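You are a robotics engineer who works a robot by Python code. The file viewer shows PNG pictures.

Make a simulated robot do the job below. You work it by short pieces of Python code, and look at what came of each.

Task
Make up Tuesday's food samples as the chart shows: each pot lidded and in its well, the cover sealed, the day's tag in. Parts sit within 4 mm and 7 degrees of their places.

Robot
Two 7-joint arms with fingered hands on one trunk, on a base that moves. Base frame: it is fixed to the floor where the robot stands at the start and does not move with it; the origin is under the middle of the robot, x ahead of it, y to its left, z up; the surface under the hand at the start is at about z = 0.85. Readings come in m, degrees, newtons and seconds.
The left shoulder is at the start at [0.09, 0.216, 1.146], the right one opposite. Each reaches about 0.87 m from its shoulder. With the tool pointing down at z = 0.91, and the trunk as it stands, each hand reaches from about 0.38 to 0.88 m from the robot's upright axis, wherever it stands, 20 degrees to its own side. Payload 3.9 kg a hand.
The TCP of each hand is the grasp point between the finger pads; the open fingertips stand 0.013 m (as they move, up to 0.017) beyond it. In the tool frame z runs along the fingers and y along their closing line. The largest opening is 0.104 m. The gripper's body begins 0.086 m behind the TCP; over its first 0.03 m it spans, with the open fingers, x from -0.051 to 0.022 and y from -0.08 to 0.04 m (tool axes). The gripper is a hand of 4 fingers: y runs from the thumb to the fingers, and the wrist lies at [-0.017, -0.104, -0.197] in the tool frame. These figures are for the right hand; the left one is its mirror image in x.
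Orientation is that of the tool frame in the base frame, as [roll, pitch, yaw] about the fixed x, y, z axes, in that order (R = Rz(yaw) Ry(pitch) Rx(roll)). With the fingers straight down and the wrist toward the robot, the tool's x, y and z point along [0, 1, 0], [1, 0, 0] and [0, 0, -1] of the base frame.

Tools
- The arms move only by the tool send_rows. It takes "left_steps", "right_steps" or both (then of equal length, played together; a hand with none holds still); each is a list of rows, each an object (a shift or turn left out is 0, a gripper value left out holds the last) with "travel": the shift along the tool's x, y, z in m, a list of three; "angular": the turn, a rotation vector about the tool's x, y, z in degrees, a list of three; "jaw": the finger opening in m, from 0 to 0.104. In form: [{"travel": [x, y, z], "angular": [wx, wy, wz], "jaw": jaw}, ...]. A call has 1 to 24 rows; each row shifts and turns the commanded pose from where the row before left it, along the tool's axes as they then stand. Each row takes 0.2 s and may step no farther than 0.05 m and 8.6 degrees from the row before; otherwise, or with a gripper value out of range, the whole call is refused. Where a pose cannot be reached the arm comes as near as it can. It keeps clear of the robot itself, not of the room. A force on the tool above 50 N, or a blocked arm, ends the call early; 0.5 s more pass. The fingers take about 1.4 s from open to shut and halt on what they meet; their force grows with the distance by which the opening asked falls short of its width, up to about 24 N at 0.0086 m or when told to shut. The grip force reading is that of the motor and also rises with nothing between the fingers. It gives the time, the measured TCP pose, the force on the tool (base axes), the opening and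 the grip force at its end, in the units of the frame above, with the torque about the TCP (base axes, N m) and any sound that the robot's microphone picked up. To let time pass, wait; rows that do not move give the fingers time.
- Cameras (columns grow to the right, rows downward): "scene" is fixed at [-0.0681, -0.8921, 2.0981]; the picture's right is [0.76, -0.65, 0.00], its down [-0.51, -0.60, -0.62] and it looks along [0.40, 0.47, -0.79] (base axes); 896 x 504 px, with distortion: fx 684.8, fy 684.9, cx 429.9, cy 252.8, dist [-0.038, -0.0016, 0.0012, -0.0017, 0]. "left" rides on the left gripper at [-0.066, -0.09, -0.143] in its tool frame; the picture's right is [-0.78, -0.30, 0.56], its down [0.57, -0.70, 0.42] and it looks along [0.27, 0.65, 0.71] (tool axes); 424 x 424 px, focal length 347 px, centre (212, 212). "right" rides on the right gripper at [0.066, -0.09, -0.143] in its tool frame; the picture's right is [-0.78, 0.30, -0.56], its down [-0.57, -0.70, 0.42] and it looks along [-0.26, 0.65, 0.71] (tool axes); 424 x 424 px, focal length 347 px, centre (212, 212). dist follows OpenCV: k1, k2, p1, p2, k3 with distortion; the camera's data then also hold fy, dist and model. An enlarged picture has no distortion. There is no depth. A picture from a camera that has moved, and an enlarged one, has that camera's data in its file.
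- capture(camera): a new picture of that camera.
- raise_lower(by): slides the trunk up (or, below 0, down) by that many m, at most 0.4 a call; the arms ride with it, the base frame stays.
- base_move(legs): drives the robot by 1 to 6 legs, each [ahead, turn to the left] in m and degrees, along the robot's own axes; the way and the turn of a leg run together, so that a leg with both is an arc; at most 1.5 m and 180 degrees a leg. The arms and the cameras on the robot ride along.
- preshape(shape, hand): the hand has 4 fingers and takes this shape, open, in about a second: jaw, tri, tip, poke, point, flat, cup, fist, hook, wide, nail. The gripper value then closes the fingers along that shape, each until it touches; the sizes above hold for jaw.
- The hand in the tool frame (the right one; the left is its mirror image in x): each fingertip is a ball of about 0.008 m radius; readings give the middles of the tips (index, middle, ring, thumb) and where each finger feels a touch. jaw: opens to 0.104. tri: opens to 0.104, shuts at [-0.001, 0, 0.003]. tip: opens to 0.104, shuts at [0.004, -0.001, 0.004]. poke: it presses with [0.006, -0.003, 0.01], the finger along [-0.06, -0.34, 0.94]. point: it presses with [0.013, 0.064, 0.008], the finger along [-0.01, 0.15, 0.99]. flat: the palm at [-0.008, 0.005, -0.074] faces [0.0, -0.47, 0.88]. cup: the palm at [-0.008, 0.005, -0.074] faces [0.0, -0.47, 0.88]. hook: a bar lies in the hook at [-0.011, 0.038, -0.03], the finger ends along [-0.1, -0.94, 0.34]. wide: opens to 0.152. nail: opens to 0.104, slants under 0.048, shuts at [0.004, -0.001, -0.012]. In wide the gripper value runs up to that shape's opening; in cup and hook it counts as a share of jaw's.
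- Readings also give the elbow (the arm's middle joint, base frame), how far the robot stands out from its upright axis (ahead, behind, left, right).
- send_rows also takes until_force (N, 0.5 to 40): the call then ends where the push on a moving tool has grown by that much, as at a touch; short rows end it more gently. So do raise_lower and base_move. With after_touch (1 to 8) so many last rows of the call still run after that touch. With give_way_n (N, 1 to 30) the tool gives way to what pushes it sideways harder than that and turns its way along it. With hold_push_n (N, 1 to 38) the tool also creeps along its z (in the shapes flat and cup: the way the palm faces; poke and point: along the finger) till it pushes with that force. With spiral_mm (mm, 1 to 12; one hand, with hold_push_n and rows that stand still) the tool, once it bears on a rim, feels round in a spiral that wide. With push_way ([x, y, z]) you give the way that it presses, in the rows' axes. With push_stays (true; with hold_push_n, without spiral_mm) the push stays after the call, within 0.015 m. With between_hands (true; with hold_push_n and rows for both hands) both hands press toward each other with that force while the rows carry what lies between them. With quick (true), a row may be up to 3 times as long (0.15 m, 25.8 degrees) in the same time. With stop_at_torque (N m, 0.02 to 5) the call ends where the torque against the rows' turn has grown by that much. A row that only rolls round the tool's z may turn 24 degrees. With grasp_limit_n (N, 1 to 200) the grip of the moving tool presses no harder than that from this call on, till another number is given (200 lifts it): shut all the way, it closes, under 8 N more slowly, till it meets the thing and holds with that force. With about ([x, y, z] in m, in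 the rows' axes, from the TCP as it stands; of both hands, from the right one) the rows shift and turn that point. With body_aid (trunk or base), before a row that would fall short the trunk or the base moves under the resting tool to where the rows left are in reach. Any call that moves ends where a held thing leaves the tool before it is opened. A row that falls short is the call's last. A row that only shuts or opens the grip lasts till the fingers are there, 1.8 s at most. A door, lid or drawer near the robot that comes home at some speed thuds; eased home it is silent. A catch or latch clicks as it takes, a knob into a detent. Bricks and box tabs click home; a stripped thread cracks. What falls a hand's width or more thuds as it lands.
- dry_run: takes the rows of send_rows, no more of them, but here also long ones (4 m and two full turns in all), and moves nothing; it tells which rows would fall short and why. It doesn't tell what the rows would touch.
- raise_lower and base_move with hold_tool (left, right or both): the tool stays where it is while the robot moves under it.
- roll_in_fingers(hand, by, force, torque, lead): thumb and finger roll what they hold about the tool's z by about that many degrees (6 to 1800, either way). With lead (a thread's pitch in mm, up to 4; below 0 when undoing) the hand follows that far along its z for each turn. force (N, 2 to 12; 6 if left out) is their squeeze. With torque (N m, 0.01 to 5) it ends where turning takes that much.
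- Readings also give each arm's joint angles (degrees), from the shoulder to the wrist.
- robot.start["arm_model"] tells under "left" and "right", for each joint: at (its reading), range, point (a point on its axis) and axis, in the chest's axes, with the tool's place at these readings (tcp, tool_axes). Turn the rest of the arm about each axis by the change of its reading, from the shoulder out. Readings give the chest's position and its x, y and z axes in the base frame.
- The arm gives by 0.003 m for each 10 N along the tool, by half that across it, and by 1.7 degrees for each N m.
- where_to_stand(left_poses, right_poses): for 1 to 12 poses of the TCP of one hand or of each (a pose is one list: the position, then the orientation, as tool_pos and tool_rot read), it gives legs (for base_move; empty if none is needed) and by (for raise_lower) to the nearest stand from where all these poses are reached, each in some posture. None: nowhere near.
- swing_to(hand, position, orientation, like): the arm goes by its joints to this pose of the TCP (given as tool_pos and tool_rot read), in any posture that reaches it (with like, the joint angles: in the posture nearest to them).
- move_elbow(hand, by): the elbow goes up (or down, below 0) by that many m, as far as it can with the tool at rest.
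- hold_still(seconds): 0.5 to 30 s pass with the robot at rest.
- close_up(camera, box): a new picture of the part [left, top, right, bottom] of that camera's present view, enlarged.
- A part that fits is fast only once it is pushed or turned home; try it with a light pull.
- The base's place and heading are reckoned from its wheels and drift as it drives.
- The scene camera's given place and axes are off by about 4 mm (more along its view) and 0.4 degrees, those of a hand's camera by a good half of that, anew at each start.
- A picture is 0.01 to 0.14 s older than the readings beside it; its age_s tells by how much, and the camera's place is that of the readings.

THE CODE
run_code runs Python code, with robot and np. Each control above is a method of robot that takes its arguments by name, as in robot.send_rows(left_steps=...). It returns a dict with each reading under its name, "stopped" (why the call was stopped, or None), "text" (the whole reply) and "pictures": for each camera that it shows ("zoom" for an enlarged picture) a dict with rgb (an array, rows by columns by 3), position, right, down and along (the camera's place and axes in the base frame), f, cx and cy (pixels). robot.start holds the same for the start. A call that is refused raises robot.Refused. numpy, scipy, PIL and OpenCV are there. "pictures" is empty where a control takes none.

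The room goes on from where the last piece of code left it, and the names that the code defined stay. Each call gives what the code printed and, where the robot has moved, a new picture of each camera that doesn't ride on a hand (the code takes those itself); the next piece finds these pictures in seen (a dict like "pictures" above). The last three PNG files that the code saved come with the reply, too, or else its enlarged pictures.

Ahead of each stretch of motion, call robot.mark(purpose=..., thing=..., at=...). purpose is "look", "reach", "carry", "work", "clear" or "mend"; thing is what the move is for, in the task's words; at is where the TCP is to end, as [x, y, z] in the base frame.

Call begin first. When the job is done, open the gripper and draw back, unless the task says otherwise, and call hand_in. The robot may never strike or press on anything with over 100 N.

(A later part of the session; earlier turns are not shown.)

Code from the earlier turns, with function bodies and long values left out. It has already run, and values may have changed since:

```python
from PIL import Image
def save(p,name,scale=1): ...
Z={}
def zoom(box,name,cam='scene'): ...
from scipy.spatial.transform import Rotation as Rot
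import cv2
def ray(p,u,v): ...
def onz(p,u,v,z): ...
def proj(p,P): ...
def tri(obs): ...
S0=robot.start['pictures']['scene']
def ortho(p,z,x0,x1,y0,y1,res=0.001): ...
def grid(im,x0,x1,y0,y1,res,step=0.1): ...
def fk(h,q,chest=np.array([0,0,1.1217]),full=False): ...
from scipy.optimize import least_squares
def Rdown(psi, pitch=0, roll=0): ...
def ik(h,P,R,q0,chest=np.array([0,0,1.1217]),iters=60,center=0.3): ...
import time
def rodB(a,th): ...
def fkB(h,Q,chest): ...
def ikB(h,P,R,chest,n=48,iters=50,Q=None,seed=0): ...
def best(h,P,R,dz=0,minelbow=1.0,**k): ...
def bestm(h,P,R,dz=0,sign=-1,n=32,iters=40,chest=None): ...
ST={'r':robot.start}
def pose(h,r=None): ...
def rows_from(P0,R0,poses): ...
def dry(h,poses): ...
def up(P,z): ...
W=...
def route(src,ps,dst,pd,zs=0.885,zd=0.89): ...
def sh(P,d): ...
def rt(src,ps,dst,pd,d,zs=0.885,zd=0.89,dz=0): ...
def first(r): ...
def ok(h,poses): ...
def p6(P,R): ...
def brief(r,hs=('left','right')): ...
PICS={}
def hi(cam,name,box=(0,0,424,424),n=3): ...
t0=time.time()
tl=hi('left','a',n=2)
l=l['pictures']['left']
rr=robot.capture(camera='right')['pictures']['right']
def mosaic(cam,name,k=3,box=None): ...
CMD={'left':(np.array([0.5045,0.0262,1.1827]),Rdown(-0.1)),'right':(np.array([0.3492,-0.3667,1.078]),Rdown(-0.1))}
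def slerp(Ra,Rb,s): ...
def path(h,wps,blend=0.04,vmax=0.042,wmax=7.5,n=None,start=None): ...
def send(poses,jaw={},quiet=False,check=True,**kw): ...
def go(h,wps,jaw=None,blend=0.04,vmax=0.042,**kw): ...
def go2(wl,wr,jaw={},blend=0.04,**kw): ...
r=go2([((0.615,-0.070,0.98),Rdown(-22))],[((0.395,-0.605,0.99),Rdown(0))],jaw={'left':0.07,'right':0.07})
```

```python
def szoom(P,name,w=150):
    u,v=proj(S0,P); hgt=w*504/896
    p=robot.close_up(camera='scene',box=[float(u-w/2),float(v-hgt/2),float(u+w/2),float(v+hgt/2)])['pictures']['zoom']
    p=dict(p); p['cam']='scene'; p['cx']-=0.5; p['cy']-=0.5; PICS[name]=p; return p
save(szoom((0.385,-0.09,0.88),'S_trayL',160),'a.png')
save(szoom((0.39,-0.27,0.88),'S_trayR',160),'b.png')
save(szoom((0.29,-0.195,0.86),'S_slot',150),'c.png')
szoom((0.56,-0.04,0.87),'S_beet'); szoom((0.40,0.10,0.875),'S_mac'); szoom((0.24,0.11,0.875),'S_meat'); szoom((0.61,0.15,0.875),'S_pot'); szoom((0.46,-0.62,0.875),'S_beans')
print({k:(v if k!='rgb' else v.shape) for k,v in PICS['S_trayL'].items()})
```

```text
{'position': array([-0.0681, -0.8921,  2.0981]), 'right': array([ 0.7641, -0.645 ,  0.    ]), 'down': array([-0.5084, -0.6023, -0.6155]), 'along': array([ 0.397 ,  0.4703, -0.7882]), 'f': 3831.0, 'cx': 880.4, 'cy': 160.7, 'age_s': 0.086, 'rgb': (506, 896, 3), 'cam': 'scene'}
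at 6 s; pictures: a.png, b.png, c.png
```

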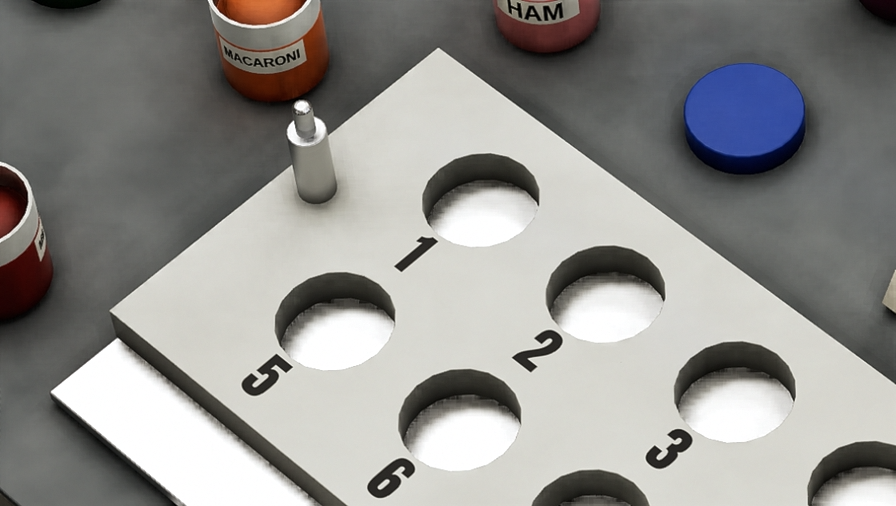

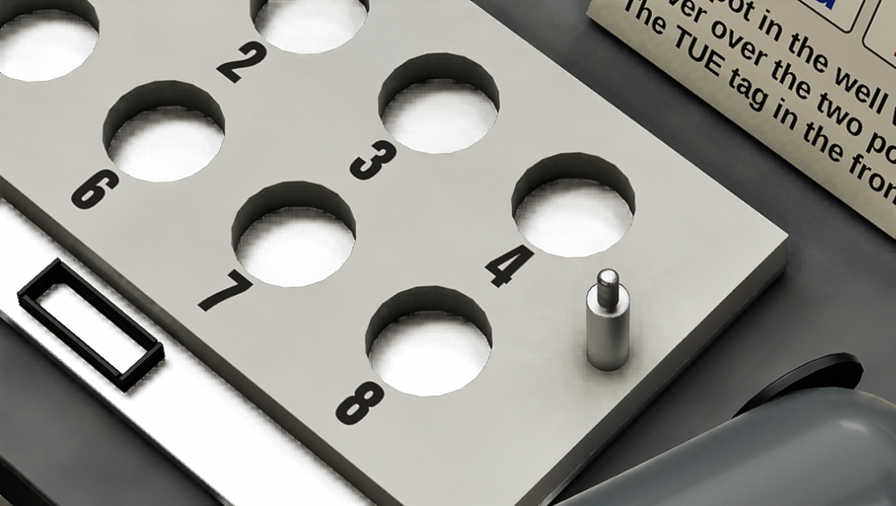

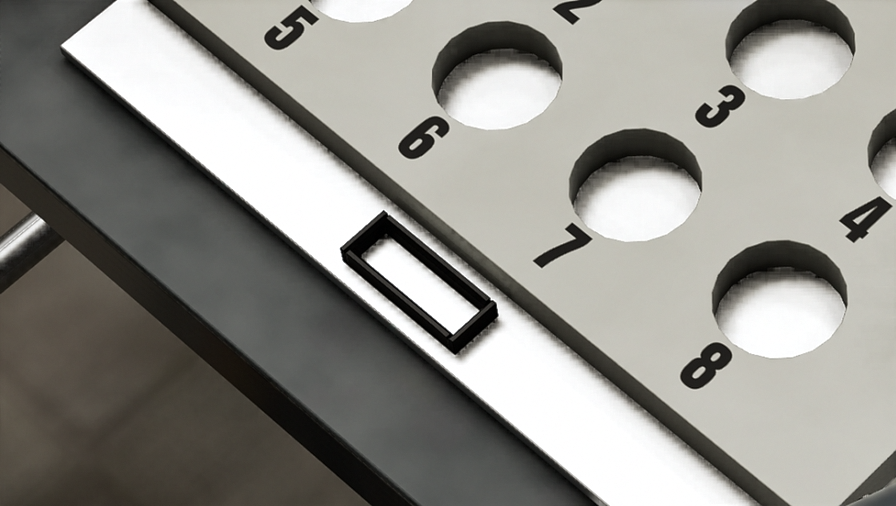

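```python
from scipy.ndimage import gaussian_filter1d, map_coordinates
def samp(p,P):
    uv=proj(p,P).astype(np.float32)
    im=cv2.remap(p['rgb'].astype(np.float32),uv[...,0],uv[...,1],cv2.INTER_LINEAR,borderMode=cv2.BORDER_CONSTANT,borderValue=(np.nan,)*3)
    return im
def fitc(pts,r=None,c0=None):
    c0=pts.mean(0) if c0 is None else c0
    if r is None:
        f=lambda x:(np.linalg.norm(pts-x[:2],axis=1)-x[2])*1e3; x0=np.r_[c0,np.linalg.norm(pts-c0,axis=1).mean()]
    else:
        f=lambda x:(np.linalg.norm(pts-x[:2],axis=1)-r)*1e3; x0=np.array(c0)
    s=least_squares(f,x0,loss='cauchy',f_scale=0.15,x_scale=1e-3)
    return s.x[:2],(s.x[2] if r is None else r),f(s.x)
def circle(p,C,r,mode='any',search=0.008,rs=(0.94,1.06),arc=None,fixr=False,n=120,thr=4):
    """edge points of a level circle near C; mode: any | dark (darker outward) | light (lighter outward) | col (colour ends outward)"""
    C=np.array(C,float); res=0.00025; half=r*1.15+search+0.002
    g=np.arange(-half,half,res); X,Y=np.meshgrid(g,g,indexing='ij')
    def feat(im):
        if mode=='any': return im
        if mode in('dark','light'): return (im.min(-1,keepdims=True))*(-1 if mode=='dark' else 1)
        if mode=='col': return -(im.max(-1,keepdims=True)-im.min(-1,keepdims=True))
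    im=np.nan_to_num(feat(samp(p,np.stack([X+C[0],Y+C[1],np.full_like(X,C[2])],-1))),nan=0)
    im=np.stack([cv2.GaussianBlur(im[...,k],(0,0),1.2) for k in range(im.shape[-1])],-1)
    gx,gy=np.gradient(im,axis=(0,1))
    th=np.linspace(0,2*np.pi,n,endpoint=False) if arc is None else np.radians(np.linspace(arc[0],arc[1],n))
    m=int(search/res); o=int(round(half/res)); bestv=(-1,)
    rr_=np.arange(r*rs[0],r*rs[1]+1e-9,res) if not fixr else [r]
    E=[]
    for t in th[::2]:
        e=gx*np.cos(t)+gy*np.sin(t); e=np.linalg.norm(e,axis=-1) if mode=='any' else np.maximum(e[...,0],0)
        E.append(np.sqrt(np.minimum(e,25)))
    for rad in rr_:
        acc=np.zeros((2*m+1,2*m+1))
        for t,e in zip(th[::2],E):
            i=o+int(round(rad*np.cos(t)/res)); j=o+int(round(rad*np.sin(t)/res))
            acc+=e[i-m:i+m+1,j-m:j+m+1]
        k=np.unravel_index(acc.argmax(),acc.shape)
        if acc[k]>bestv[0]: bestv=(acc[k],k,rad)
    c=C[:2]+np.array([g[o+bestv[1][0]-m],g[o+bestv[1][1]-m]]); rad=bestv[2]
    for dl in (0.0011,0.0008):
        ds=np.arange(-dl-0.0005,dl+0.0005,0.00004); D=np.stack([np.cos(th),np.sin(th)],-1)
        P=np.concatenate([c+D[:,None]*(rad+ds)[None,:,None],np.full((len(th),len(ds),1),C[2])],-1)
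        v=gaussian_filter1d(feat(samp(p,P)),4,axis=1,order=1)*25
        e=np.linalg.norm(v,axis=-1) if mode=='any' else v[...,0]
        e=np.nan_to_num(e); e[:,np.abs(ds)>dl]=0; k=e.argmax(1); good=e.max(1)>thr*2
        pts=P[np.arange(len(th)),k][good]
        c,rad,resd=fitc(pts[:,:2],r if fixr else None,c)
    inl=np.abs(resd)<0.35
    return dict(c=np.r_[c,C[2]],r=rad,uv=proj(p,pts[inl]),n=int(inl.sum()),rms=float(np.sqrt((resd[inl]**2).mean())))
def show(items,name='v.png',size=300,cols=4):
    tiles=[]
    for p,f,lab in items:
        uv=f['uv']; th=np.linspace(0,6.3,60); full=proj(p,f['c']+f['r']*np.stack([np.cos(th),np.sin(th),0*th],-1))
        c=full.mean(0); s=np.ptp(full,axis=0).max()*1.45; k=size/s
        M=np.array([[k,0,size/2-k*c[0]],[0,k,size/2-k*c[1]]]); t=cv2.warpAffine(p['rgb'],M,(size,size),flags=cv2.INTER_CUBIC)
        for q in uv@M[:,:2].T+M[:,2]: cv2.circle(t,(int(q[0]*8),int(q[1]*8)),7,(255,0,255),-1,cv2.LINE_AA,3)
        cv2.putText(t,lab,(3,14),0,0.5,(0,255,255),1); tiles.append(t)
    while len(tiles)%cols: tiles.append(np.zeros((size,size,3),np.uint8))
    Image.fromarray(np.vstack([np.hstack(tiles[i:i+cols]) for i in range(0,len(tiles),cols)])).save(name)
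G=dict(potato=(0.673,0.186),lentils=(0.591,0.161),rice=(0.477,0.147),mac=(0.402,0.06),ham=(0.506,0.008),beet=(0.633,-0.079),meat=(0.251,0.04),beans=(0.417,-0.609),
 b1=(0.223,0.197),b2=tuple(onz(PICS['S_trayL'],744,109,0.86)[:2]),g1=(0.6835,0.0645),g2=(0.594,0.025),g3=(0.3655,0.161),r1=(0.4895,-0.473),r2=(0.363,-0.509),r3=(0.513,-0.619))
for k,v in W.items(): G['w%d'%k]=v
def kind(n): return 'well' if n[0]=='w' else 'lid' if n[-1].isdigit() else 'pot'
KZ=dict(well=0.87,lid=0.862,pot=0.897); KR=dict(well=0.0245,lid=0.0255,pot=0.022); KM=dict(well='any',lid='col',pot='dark')
OBS=[];it=[]
for pn,names in dict(S_trayL=['w1','w2','w3','w5','w6','b2'],S_trayR=['w3','w4','w6','w7','w8'],S_beet=['beet','ham','b2','g2'],S_mac=['mac','rice','g3'],S_meat=['meat','b1'],S_pot=['lentils','g1'],S_beans=['beans','r3'],L1=['beet','ham','g1','g2'],L2=['beet'],R1=['w4','w8','r1','beans'],R2=['beans','r3','r1']).items():
    for n in names:
        k=kind(n)
        try: f=circle(PICS[pn],(*G[n],KZ[k]),KR[k],KM[k],search=0.012)
        except Exception as e: print(pn,n,'fail',e); continue
        print(pn,n,f['c'],round(f['r']*1e3,2),f['n'],round(f['rms'],2)); OBS.append((pn,n,f)); it.append((PICS[pn],f,pn+' '+n))
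show(it,size=220,cols=6)
```

```text
S_trayL w1 [ 0.4144 -0.0702  0.87  ] 23.69 117 0.13
S_trayL w2 [ 0.4242 -0.1398  0.87  ] 23.69 115 0.12
S_trayL w3 [ 0.434  -0.2094  0.87  ] 23.67 114 0.12
S_trayL w5 [ 0.3347 -0.0815  0.87  ] 23.66 120 0.12
S_trayL w6 [ 0.3445 -0.1511  0.87  ] 23.68 119 0.11
S_trayL b2 [ 0.5287 -0.0975  0.862 ] 24.97 119 0.11
S_trayR w3 [ 0.4341 -0.2093  0.87  ] 23.68 115 0.13
S_trayR w4 [ 0.4438 -0.279   0.87  ] 23.69 117 0.13
S_trayR w6 [ 0.3446 -0.151   0.87  ] 23.68 119 0.11
S_trayR w7 [ 0.3544 -0.2206  0.87  ] 23.68 120 0.13
S_trayR w8 [ 0.3641 -0.2903  0.87  ] 23.66 118 0.12
S_beet beet [ 0.6321 -0.0797  0.897 ] 22.57 119 0.08
S_beet ham [0.5045 0.0067 0.897 ] 22.55 118 0.08
S_beet b2 [ 0.5288 -0.0976  0.862 ] 25.01 120 0.11
S_beet g2 [0.5933 0.0238 0.862 ] 24.95 114 0.14
S_mac mac [0.4007 0.0592 0.897 ] 22.56 119 0.08
S_mac rice [0.4755 0.1449 0.897 ] 22.57 119 0.1
S_mac g3 [0.3638 0.1587 0.862 ] 24.93 116 0.12
S_meat meat [0.2498 0.0385 0.897 ] 22.53 119 0.08
S_meat b1 [0.2219 0.1951 0.862 ] 24.99 117 0.11
S_pot lentils [0.5895 0.1594 0.897 ] 22.59 118 0.09
S_pot g1 [0.6821 0.0628 0.862 ] 24.96 57 0.17
S_beans beans [ 0.4167 -0.6105  0.897 ] 22.57 84 0.06
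S_beans r3 [ 0.5129 -0.6201  0.862 ] 25.02 85 0.08
L1 beet [ 0.6268 -0.0812  0.897 ] 22.71 117 0.08
L1 ham [0.4983 0.0057 0.897 ] 22.69 116 0.07
L1 g1 [0.6767 0.064  0.862 ] 24.96 118 0.11
L1 g2 [0.588  0.0251 0.862 ] 24.97 120 0.09
L2 beet [ 0.6254 -0.0791  0.897 ] 22.99 117 0.05
R1 w4 [ 0.4373 -0.2783  0.87  ] 24.1 120 0.12
R1 w8 [ 0.3562 -0.2899  0.87  ] 24.07 77 0.12
R1 r1 [ 0.4817 -0.471   0.862 ] 25.19 106 0.11
R1 beans [ 0.4105 -0.6126  0.897 ] 22.88 102 0.09
R2 beans [ 0.4103 -0.6095  0.897 ] 22.99 117 0.07
R2 r3 [ 0.5064 -0.6165  0.862 ] 25.16 120 0.09
R2 r1 [ 0.4817 -0.4697  0.862 ] 25.2 97 0.08
at 6 s; pictures: v.png
```

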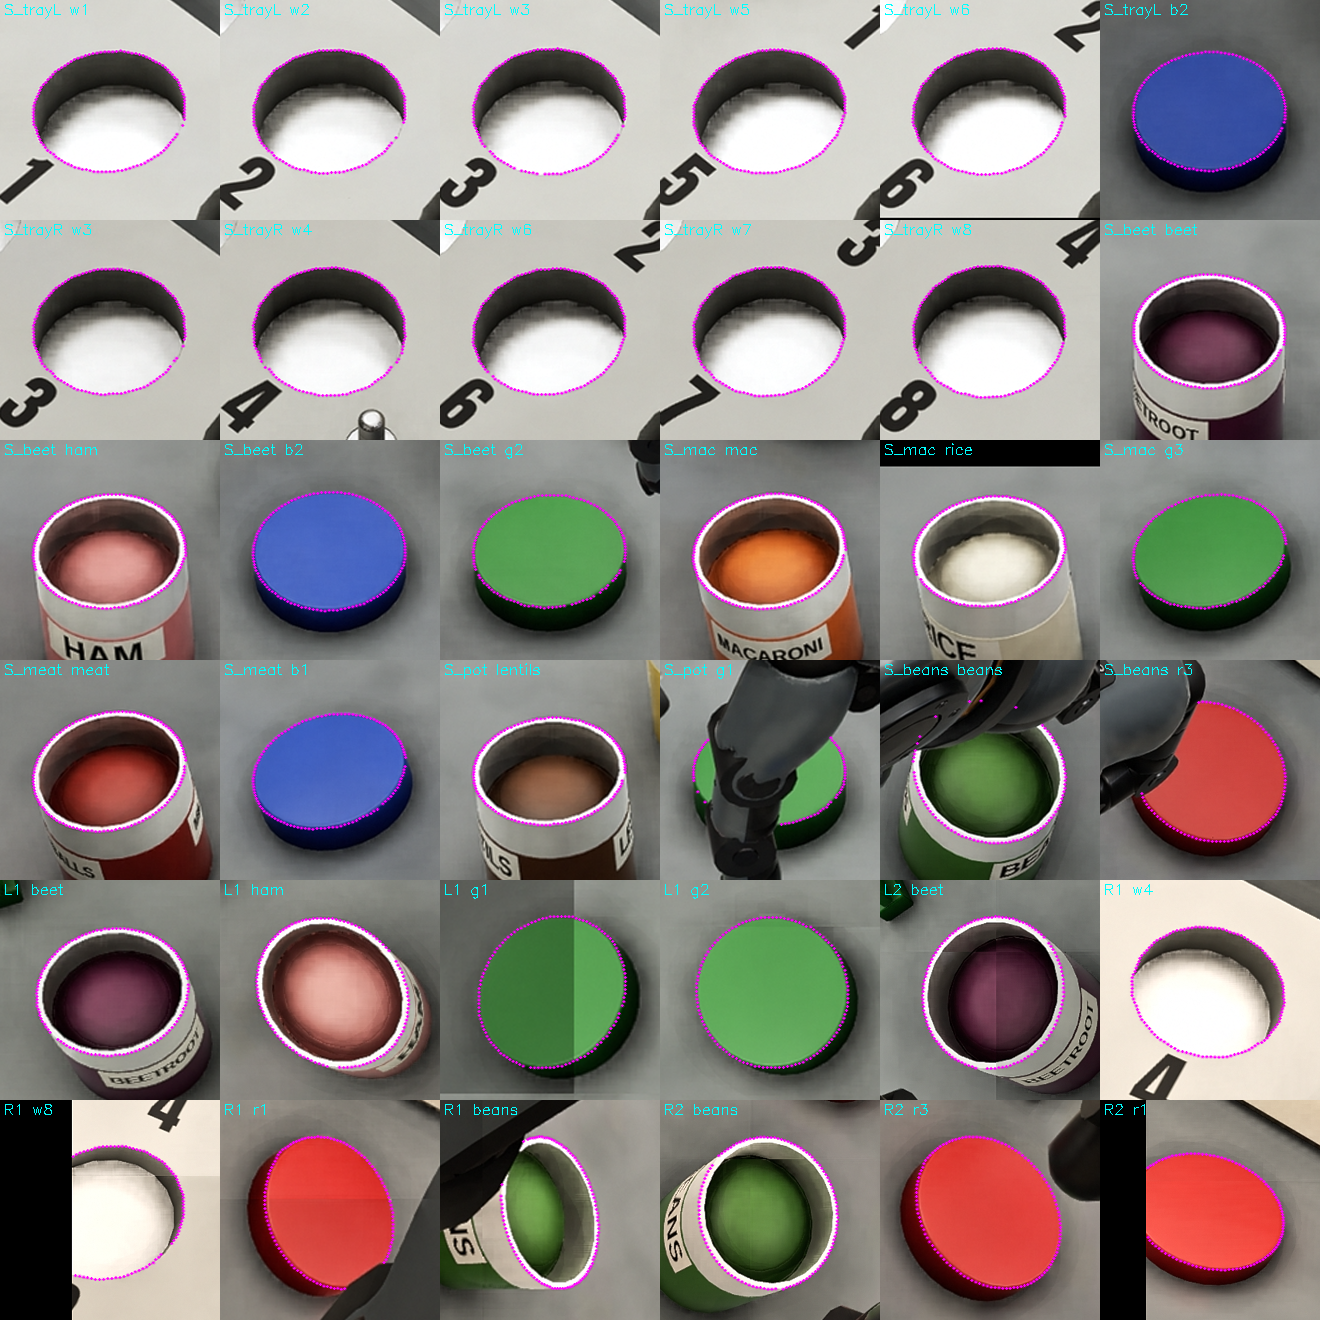

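```python
MOUNT={'left':np.array([-0.066,-0.09,-0.143]),'right':np.array([0.066,-0.09,-0.143])}
def camR(p):
    M=np.stack([p['right'],p['down'],p['along']],1); U,_,Vt=np.linalg.svd(M); return U@Vt
def toolpose(p):
    h=p['cam']; P,R=pose(h,p['read']); return P,R
for n in ['L1','L2','R1','R2']:
    p=PICS[n]; P,R=toolpose(p); print(n,R.T@(p['position']-P),Rot.from_matrix(R.T@camR(p)).as_euler('xyz',degrees=True),P-p['cmd'][0])
RM={h:Rot.from_matrix([toolpose(PICS[n])[1].T@camR(PICS[n]) for n in ns]).mean().as_matrix() for h,ns in (('left',['L1','L2']),('right',['R1','R2']))}
CAL={'scene':np.zeros(6),'left':np.zeros(6),'right':np.zeros(6)}
def tool_est(p):
    h=p['cam']; P,R=toolpose(p); R2=camR(p)@RM[h].T; Rm=slerp(R,R2,0.5)
    return 0.5*(P+p['position']-Rm@MOUNT[h]),Rm
def corr(p,cal=None,dp=None,tp=None):
    cal=CAL[p['cam']] if cal is None else cal; q=dict(p)
    if p['cam']=='scene':
        R=Rot.from_rotvec(cal[3:]).as_matrix()@camR(p); o=np.array(p['position'])+cal[:3]
    else:
        if 'te' not in p: p['te']=tool_est(p)
        P,Rt=tp or p['te']
        if dp is not None: P=P+dp[:3]; Rt=Rot.from_rotvec(dp[3:]).as_matrix()@Rt
        o=P+Rt@(MOUNT[p['cam']]+cal[:3]); R=Rt@Rot.from_rotvec(cal[3:]).as_matrix()@RM[p['cam']]
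        q['tool']=(P,Rt)
    q.update(position=o,right=R[:,0],down=R[:,1],along=R[:,2]); return q
def onzB(p,uv,z):
    d=np.array(p['along'])+((uv[:,0]-p['cx'])/p['f'])[:,None]*p['right']+((uv[:,1]-p['cy'])/p['f'])[:,None]*p['down']
    return p['position']+d*((z-p['position'][2])/d[:,2])[:,None]
POS={n:np.array(v) for n,v in G.items()}; DP={}
def bundle(OBS,extra=None,verbose=True):
    names=sorted({n for _,n,_ in OBS}); hp=sorted({pn for pn,_,_ in OBS if PICS[pn]['cam']!='scene'}); kinds=sorted({kind(n) for n in names})
    x0=np.r_[CAL['scene'],CAL['left'],CAL['right'],[KZ[k] for k in kinds],[KR[k] for k in kinds],np.concatenate([POS[n][:2] for n in names]),np.concatenate([DP.get(n,np.zeros(6)) for n in hp])]
    nk=len(kinds);o1=18+2*nk;o2=o1+2*len(names)
    def unpack(x):
        return dict(scene=x[:6],left=x[6:12],right=x[12:18]),dict(zip(kinds,x[18:18+nk])),dict(zip(kinds,x[18+nk:o1])),dict(zip(names,x[o1:o2].reshape(-1,2))),dict(zip(hp,x[o2:].reshape(-1,6)))
    def f(x):
        cal,kz,kr,pos,dp=unpack(x); cams={pn:corr(PICS[pn],cal[PICS[pn]['cam']],dp.get(pn)) for pn in {o[0] for o in OBS}}; out=[]
        for pn,n,ft in OBS:
            k=kind(n); P=onzB(cams[pn],ft['uv'][::2],kz[k]); out.append((np.linalg.norm(P[:,:2]-pos[n],axis=1)-kr[k])/0.0005)
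        out.append(cal['scene']/np.r_[[0.005]*3,[np.radians(0.4)]*3])
        for h in('left','right'): out.append(cal[h]/np.r_[[0.002]*3,[np.radians(0.25)]*3])
        for pn in hp: out.append(dp[pn]/np.r_[[0.0005]*3,[np.radians(0.06)]*3])
        if extra: out.append(extra(cal,kz,kr,pos,dp))
        return np.concatenate(out)
    s=least_squares(f,x0,x_scale=1e-3); cal,kz,kr,pos,dp=unpack(s.x)
    sd=np.sqrt(np.diag(np.linalg.inv(s.jac.T@s.jac))); sdu=unpack(sd)
    CAL.update(cal);KZ.update(kz);KR.update(kr);POS.update(pos);DP.update(dp)
    if verbose:
        for k in cal: print(k,cal[k][:3]*1e3,np.degrees(cal[k][3:]),'sd',sdu[0][k][:3]*1e3)
        print({k:(round(kz[k],4),round(sdu[1][k],4),round(kr[k],5)) for k in kinds}); print({n:tuple(np.round(pos[n],4).tolist()) for n in names}); print('cost',s.cost)
        for pn in hp: print(pn,dp[pn][:3]*1e3,np.degrees(dp[pn][3:]))
bundle(OBS)
print(np.linalg.norm(POS['w1']-POS['w4'])/3,np.linalg.norm(POS['w1']-POS['w5']))
tiles=[]
for n in ['L2','R2']:
    p=corr(PICS[n],dp=DP[n]); P,R=p['tool']; im=p['rgb'].copy()
    for t in p['read'][p['cam']+'_fingertips']:
        c=P+R@np.array(t); d=c-p['position']; d/=np.linalg.norm(d); a=np.cross(d,[0,0,1]);a/=np.linalg.norm(a);b=np.cross(d,a)
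        th=np.linspace(0,6.3,50); uv=proj(p,c+0.008*(np.cos(th)[:,None]*a+np.sin(th)[:,None]*b))
        cv2.polylines(im,[(uv*8).astype(np.int32)],True,(255,0,255),1,cv2.LINE_AA,3)
    tiles.append(im[550:1250,400:880])
Image.fromarray(np.hstack(tiles)).resize((1440,1050)).save('v.png')
```

```text
L1 [-0.0657 -0.0892 -0.1419] [  30.9798  -33.8349 -159.2497] [ 0.0011 -0.0007  0.0007]
L2 [-0.0655 -0.0897 -0.1436] [  30.759   -33.8678 -159.0572] [ 0.0004 -0.0022  0.0007]
R1 [ 0.0658 -0.0888 -0.1421] [ 30.7576  33.8017 159.0143] [0. 0. 0.]
R2 [ 0.0663 -0.0886 -0.1427] [ 30.6177  33.6541 158.9788] [ 0.0006 -0.0008 -0.0003]
scene [-1.5064  0.8803  0.1754] [0.1087 0.1512 0.1398] sd [2.2895 2.4561 2.5523]
left [ 0.3683 -0.8351 -0.5795] [ 0.0535  0.2225 -0.0797] sd [1.4517 1.3467 1.4296]
right [0.5771 1.8666 0.6211] [ 0.0005 -0.0587  0.054 ] sd [1.3118 1.2892 1.4392]
{'lid': (np.float64(0.8635), np.float64(0.0017), np.float64(0.02497)), 'pot': (np.float64(0.9021), np.float64(0.0016), np.float64(0.02248)), 'well': (np.float64(0.8784), np.float64(0.0018), np.float64(0.02352))}
{'b1': (0.2145, 0.199), 'b2': (0.5214, -0.0938), 'beans': (0.4091, -0.6076), 'beet': (0.6224, -0.0784), 'g1': (0.6742, 0.0667), 'g2': (0.5856, 0.0277), 'g3': (0.3563, 0.1626), 'ham': (0.4953, 0.0076), 'lentils': (0.5797, 0.16), 'mac': (0.392, 0.06), 'meat': (0.2419, 0.0392), 'r1': (0.4817, -0.4701), 'r3': (0.5063, -0.6159), 'rice': (0.4663, 0.1455), 'w1': (0.4046, -0.0711), 'w2': (0.4144, -0.1404), 'w3': (0.4243, -0.2095), 'w4': (0.4341, -0.2788), 'w5': (0.3255, -0.0824), 'w6': (0.3354, -0.1516), 'w7': (0.3452, -0.2208), 'w8': (0.355, -0.2901)}
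cost 49.96706914023318
L1 [-0.2517  0.1172  0.2052] [0.0155 0.0029 0.0032]
L2 [ 0.1503 -0.1619 -0.1685] [-0.0041  0.0007 -0.    ]
R1 [ 0.2523 -0.2325  0.0856] [0.0007 0.0068 0.0187]
R2 [-0.1359  0.2685 -0.124 ] [-0.006  -0.0035 -0.0246]
0.06990182399047788 0.07989666912944339
at 6 s; pictures: v.png
```

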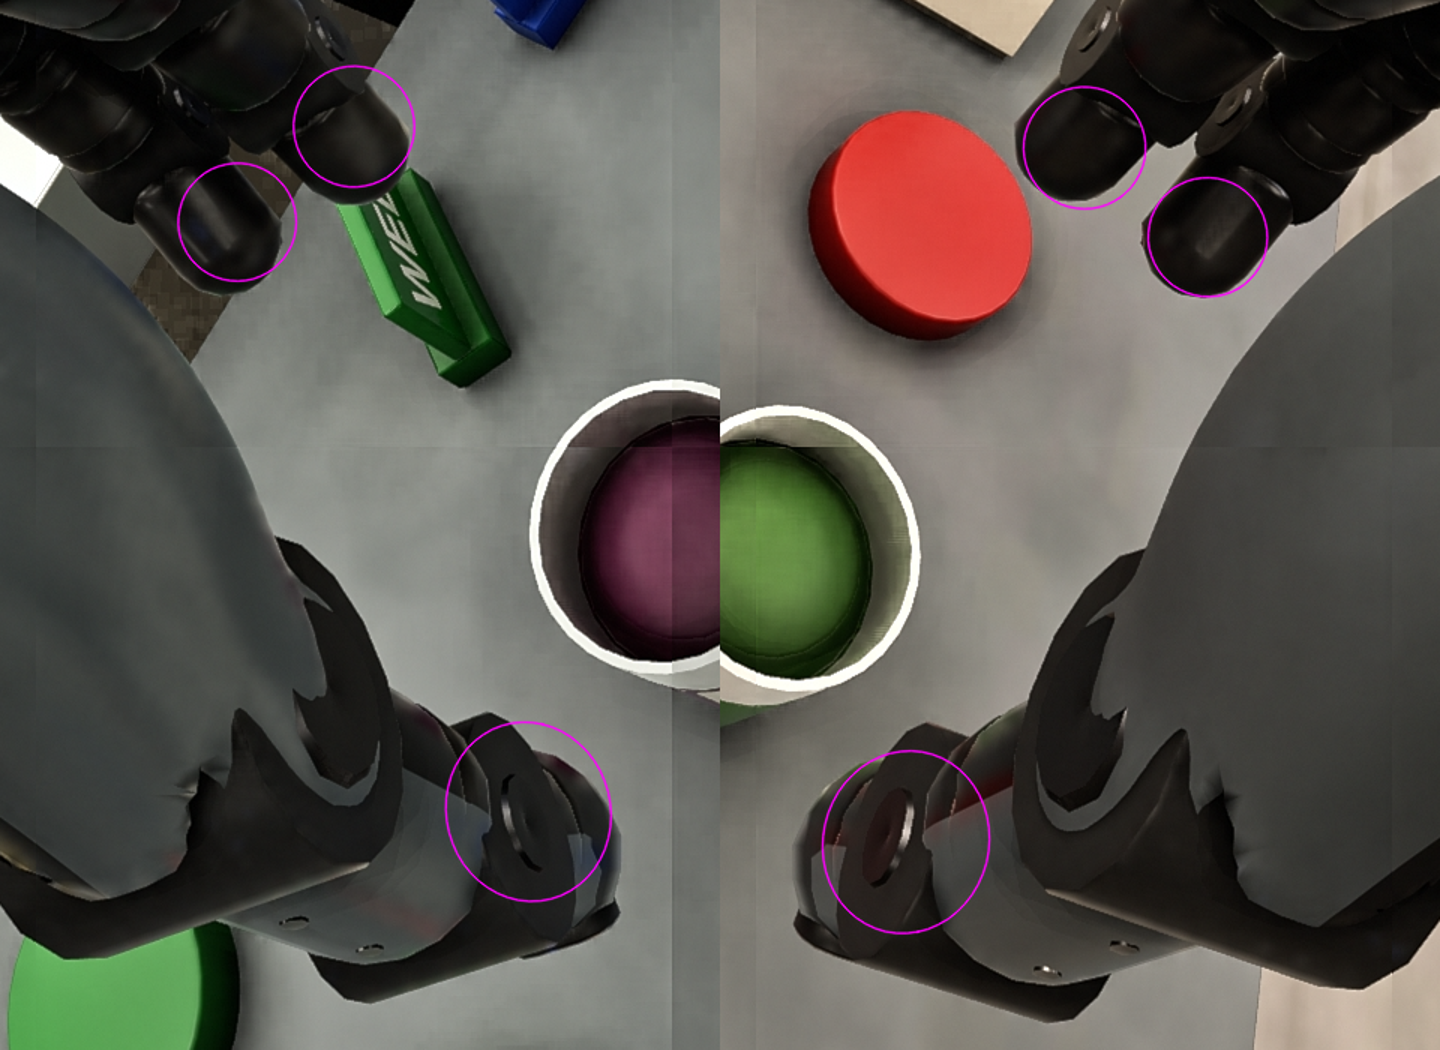

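```python
TIPS=[('L2',0,(633.3,646.7)),('L2',1,(549.3,706.7)),('R2',0,(637.3,644)),('R2',1,(720.7,708.7))]
def extra(cal,kz,kr,pos,dp):
    out=[]
    for pn,i,uv in TIPS:
        p=corr(PICS[pn],cal[PICS[pn]['cam']]); P,R=p['tool']
        out+=list((proj(p,P+R@np.array(p['read'][p['cam']+'_fingertips'][i]))-uv)/4.0)
    out.append((np.linalg.norm(pos['w1']-pos['w4'])-0.21)/0.0002)
    return np.array(out)
bundle(OBS,extra)
f=circle(corr(Z['za']|{'cam':'scene','cx':Z['za']['cx']-0.5,'cy':Z['za']['cy']-0.5}),(0.663,0.186,KZ['pot']),KR['pot'],'dark'); print('potato',f['c'],f['r'],f['n']); POS['potato']=f['c'][:2]
f=circle(corr(Z['zd']|{'cam':'scene','cx':Z['zd']['cx']-0.5,'cy':Z['zd']['cy']-0.5}),(0.356,-0.506,KZ['lid']),KR['lid'],'col'); print('r2',f['c'],f['r'],f['n']); POS['r2']=f['c'][:2]
```

```text
scene [-1.3164 -0.416   0.6218] [0.1076 0.1677 0.0766] sd [1.9081 1.6713 1.8884]
left [-0.9195  0.6765 -0.4773] [ 0.0903  0.2259 -0.0065] sd [0.7794 0.9128 0.9685]
right [-0.5709  2.562   0.9147] [ 0.0166 -0.0766  0.1213] sd [0.6914 0.9033 0.9888]
{'lid': (np.float64(0.8629), np.float64(0.0011), np.float64(0.02499)), 'pot': (np.float64(0.9016), np.float64(0.0011), np.float64(0.0225)), 'well': (np.float64(0.8777), np.float64(0.0011), np.float64(0.02354))}
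{'b1': (0.2157, 0.1982), 'b2': (0.5225, -0.0952), 'beans': (0.4095, -0.6092), 'beet': (0.6236, -0.0799), 'g1': (0.6755, 0.0652), 'g2': (0.5869, 0.0262), 'g3': (0.3576, 0.1616), 'ham': (0.4966, 0.0063), 'lentils': (0.5811, 0.1586), 'mac': (0.3932, 0.0588), 'meat': (0.2429, 0.0382), 'r1': (0.4824, -0.4718), 'r3': (0.5068, -0.6177), 'rice': (0.4676, 0.1443), 'w1': (0.4057, -0.0723), 'w2': (0.4155, -0.1416), 'w3': (0.4252, -0.2109), 'w4': (0.435, -0.2802), 'w5': (0.3266, -0.0835), 'w6': (0.3364, -0.1528), 'w7': (0.3462, -0.2221), 'w8': (0.3559, -0.2914)}
cost 53.061655358005346
L1 [-0.3785  0.0963  0.2176] [0.0156 0.0084 0.0042]
L2 [ 0.3089  0.0556 -0.1686] [ 0.     -0.0011  0.0007]
R1 [ 0.3668 -0.1948  0.0684] [0.0025 0.0032 0.0168]
R2 [-0.284   0.0471 -0.1236] [-0.0064  0.0023 -0.0275]
potato [0.6624 0.1832 0.9016] 0.02252192546652868 119
r2 [ 0.356  -0.5077  0.8629] 0.025029869604764426 118
at 6 s; pictures: none, as the robot has not moved
```

```python
def recal_cmd(h,names):
    d=np.mean([PICS[n]['te'][0]+DP.get(n,np.zeros(6))[:3]-PICS[n]['cmd'][0] for n in names],0); print('cmd offset',d*1e3); CMD[h]=(CMD[h][0]+d,CMD[h][1])
recal_cmd('left',['L1','L2']); recal_cmd('right',['R1','R2'])
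def tcp_for(xy,z,psi,off=(0,0.0006)):
    R=Rdown(psi); P=np.array([xy[0],xy[1],z])-R@np.array([off[0],off[1],0]); return P,R
def grip(h,w,limit=None,**kw):
    if limit: kw['grasp_limit_n']=limit
    return send({h:[CMD[h]]},{h:w},check=False,**kw)
P,R=tcp_for(POS['beet'],0.890,-22)
robot.mark(purpose='reach',thing='beetroot pot',at=P.tolist())
r=go('left',[(P+[0,0,0.04],R),(P,R)],jaw=0.064,blend=0.02,vmax=0.03)
print(r['left_fingertips'])
r=grip('left',0.0,10); print(r['text'])
save(mosaic('left','L3',3,(1,3,1,3)),'l.png')
save(szoom((0.62,-0.08,0.89),'S_t'),'s.png')
```

```text
cmd offset [ 1.0365 -1.1849  0.5995]
cmd offset [ 0.9875 -0.4382 -0.4776]
t 6.9 stopped None {}
  left [0.621, -0.0791, 0.8892] [179.9, -0.1, 68.1] F [-0.2, -0.3, -0.4] T [-0.03, 0.0, 0.0] w 0.0648 g 0.1 q [82.6, 19.2, -67.0, 41.8, -110.0, 53.3, -160.4]
[[-0.0094, 0.0391, 0.0041], [0.0111, 0.04, 0.0047], [0.0303, -0.0067, -0.0534], [0.0003, -0.04, 0.003]]
t 9.6 stopped None {}
  left [0.6211, -0.0792, 0.8891] [179.9, -0.1, 68.1] F [-0.3, 0.2, -0.7] T [0.02, -0.02, -0.03] w 0.0 g 9.7 q [82.6, 19.2, -67.0, 41.8, -110.0, 53.2, -160.5]
t: 9.6
left_tool_pos: [0.6211, -0.0792, 0.8891]
left_tool_rot: [179.9, -0.1, 68.1]
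left_force: [-0.3, 0.2, -0.7]
left_mean force: [-0.09, 0.14, -0.05]
left_ft_torque: [0.02, -0.02, -0.03]
left_width: 0.0
left_grip_force: 9.7
left_shape: tri
left_fingertips: [[-0.0071, 0.004, 0.0036], [0.0107, 0.0035, 0.0033], [0.0303, -0.0067, -0.0534], [0.0001, -0.0077, 0.0016]]
left_joint angles: [82.6, 19.2, -67.0, 41.8, -110.0, 53.2, -160.5]
left_elbow: [0.2802, 0.2069, 1.1107]
right_tool_pos: [0.3957, -0.6058, 0.9896]
right_tool_rot: [180.0, 0.0, 89.9]
right_force: [0.2, 0.0, 1.1]
right_mean force: [-0.01, 0.03, 0.09]
right_ft_torque: [-0.01, 0.0, 0.04]
right_width: 0.0702
right_grip_force: 0.1
right_shape: tri
right_fingertips: [[0.01, 0.043, 0.0042], [-0.0113, 0.0431, 0.0041], [-0.029, -0.0067, -0.0544], [0.0001, -0.0437, 0.0032]]
right_joint angles: [47.3, 118.5, -59.8, 95.5, 121.1, -42.9, -11.5]
right_elbow: [-0.0277, -0.4866, 1.2449]
left joints allow a turn about the tool's z of: [0.0, -50.0]
trunk travel left (down, up): [-0.575, 0.365]
robot x, y, heading: [-0.0988, 0.0012, -0.1]
stands out: [0.774, 0.235, 0.294, 0.661]
chest position: [-0.1015, -0.0009, 1.1219]
chest axes: [[1.0, -0.001, -0.0002], [0.001, 1.0, 0.0002], [0.0002, -0.0002, 1.0]]
at 10 s; pictures: scene, l.png, s.png
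```

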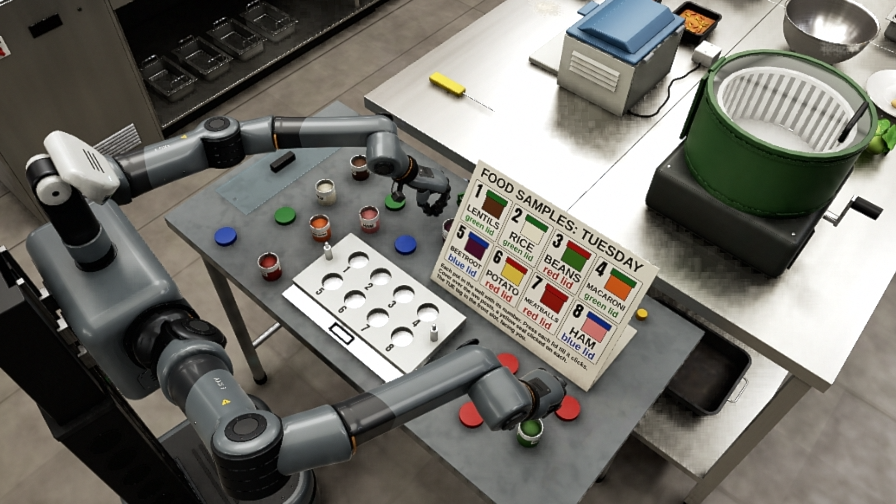

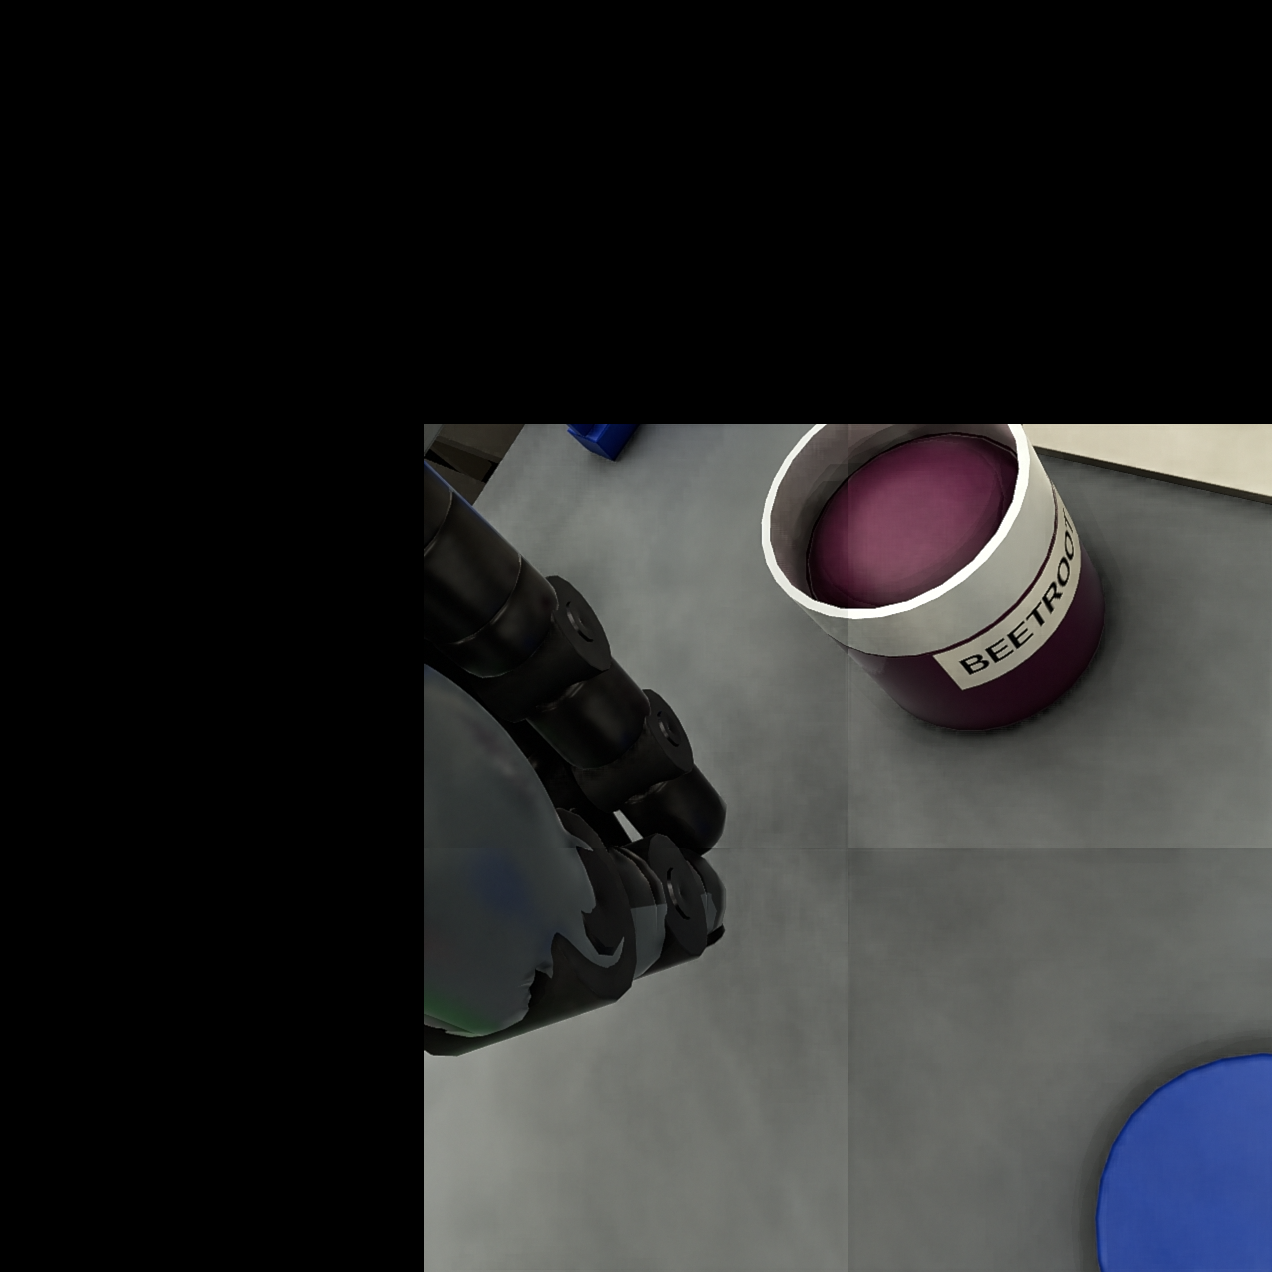

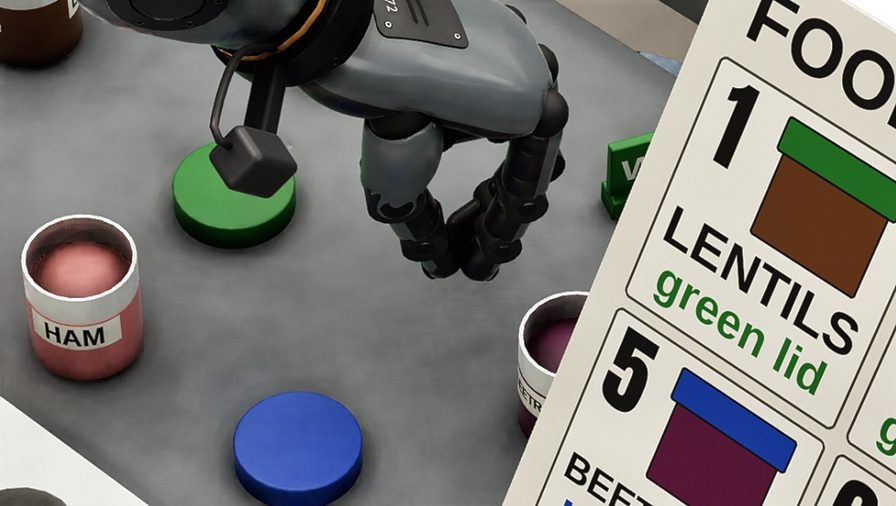

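```python
p=corr(mosaic('left','L3',3)); save(p,'l.png')
g=onz(p,897,500,KZ['pot']); print(g)
f=circle(p,g,KR['pot'],'dark',search=0.01); print(f['c'],f['r'],f['n'],f['rms'])
ps=corr(PICS['S_t']); f2=circle(ps,f['c'],KR['pot'],'dark',search=0.005,fixr=True); print(f2['c'],f2['n'])
show([(p,f,'L3'),(ps,f2,'S')],size=400,cols=2)
print('tool',p['tool'][0],'pot in tool',p['tool'][1].T@(f['c']-p['tool'][0]))
p2=corr(PICS['L2'],dp=DP['L2'])
print('foot corner',onz(p2,931,544,0.853),onz(p2,1271,650,0.853))
print('old pot px in S_t',proj(ps,np.r_[POS['beet'],0.886]))
```

```text
[ 0.6151 -0.1485  0.9016]
[ 0.6179 -0.1488  0.9016] 0.022340606333587202 119 0.053832784263679614
[ 0.6183 -0.1494  0.9016] 63
tool [ 0.6216 -0.0786  0.8895] pot in tool [-0.0665  0.0228 -0.0121]
foot corner [ 0.6965 -0.1778  0.853 ] [ 0.5977 -0.1912  0.853 ]
old pot px in S_t [470.1349 251.5604]
at 10 s; pictures: l.png, v.png
```

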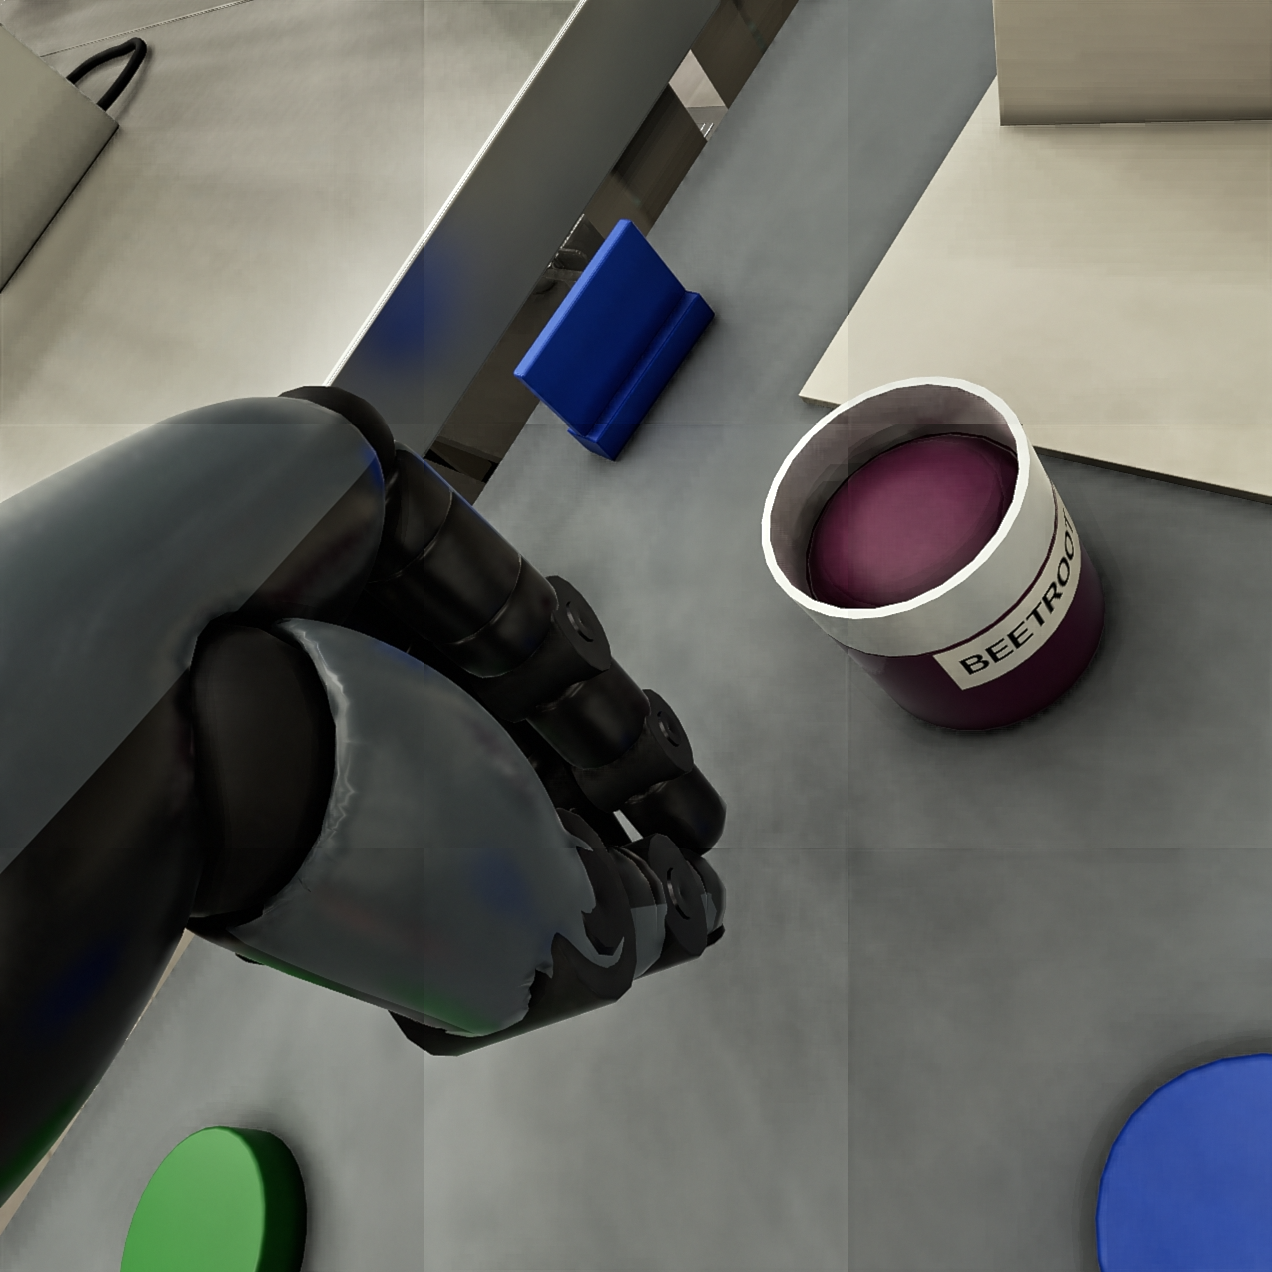

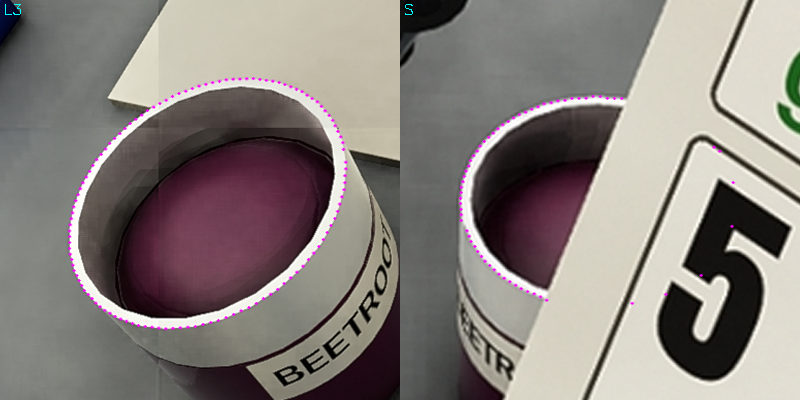

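```python
POS['beet0']=POS['beet'].copy(); POS['beet']=f['c'][:2]
p3=corr(PICS['L3'])
print('WED base near corners',onz(p2,710,808,0.851),onz(p2,741,786,0.851),'top near',onz(p2,658,762,0.888))
for nm,a,b in (('top near',(700,521),(515,375)),('top far',(786,398),(624,220)),('base near front bottom',(768,582),(614,460)),('base far front bottom',(848,466),(714,316))):
    print(nm,tri([(p2,*a),(p3,*b)]))
im=np.hstack([cv2.resize(p2['rgb'][380:600,670:890],None,fx=3.5,fy=3.5,interpolation=cv2.INTER_CUBIC),cv2.resize(p3['rgb'][200:480,480:760],(770,770),interpolation=cv2.INTER_CUBIC)])
Image.fromarray(im).save('v.png')
```

```text
WED base near corners [ 0.7037 -0.0696  0.851 ] [ 0.6994 -0.0814  0.851 ] top near [ 0.7018 -0.0736  0.888 ]
top near (array([ 0.7502, -0.1409,  0.8868]), [np.float64(0.0004745691145247018), np.float64(0.00047456911452475447)])
top far (array([ 0.7525, -0.1901,  0.8875]), [np.float64(0.00033420948935641896), np.float64(0.0003342094893564007)])
base near front bottom (array([ 0.7434, -0.1412,  0.8493]), [np.float64(0.0002466834259726504), np.float64(0.00024668342597267953)])
base far front bottom (array([ 0.7457, -0.1904,  0.8502]), [np.float64(9.683918792477112e-05), np.float64(9.683918792486904e-05)])
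at 10 s; pictures: v.png
```

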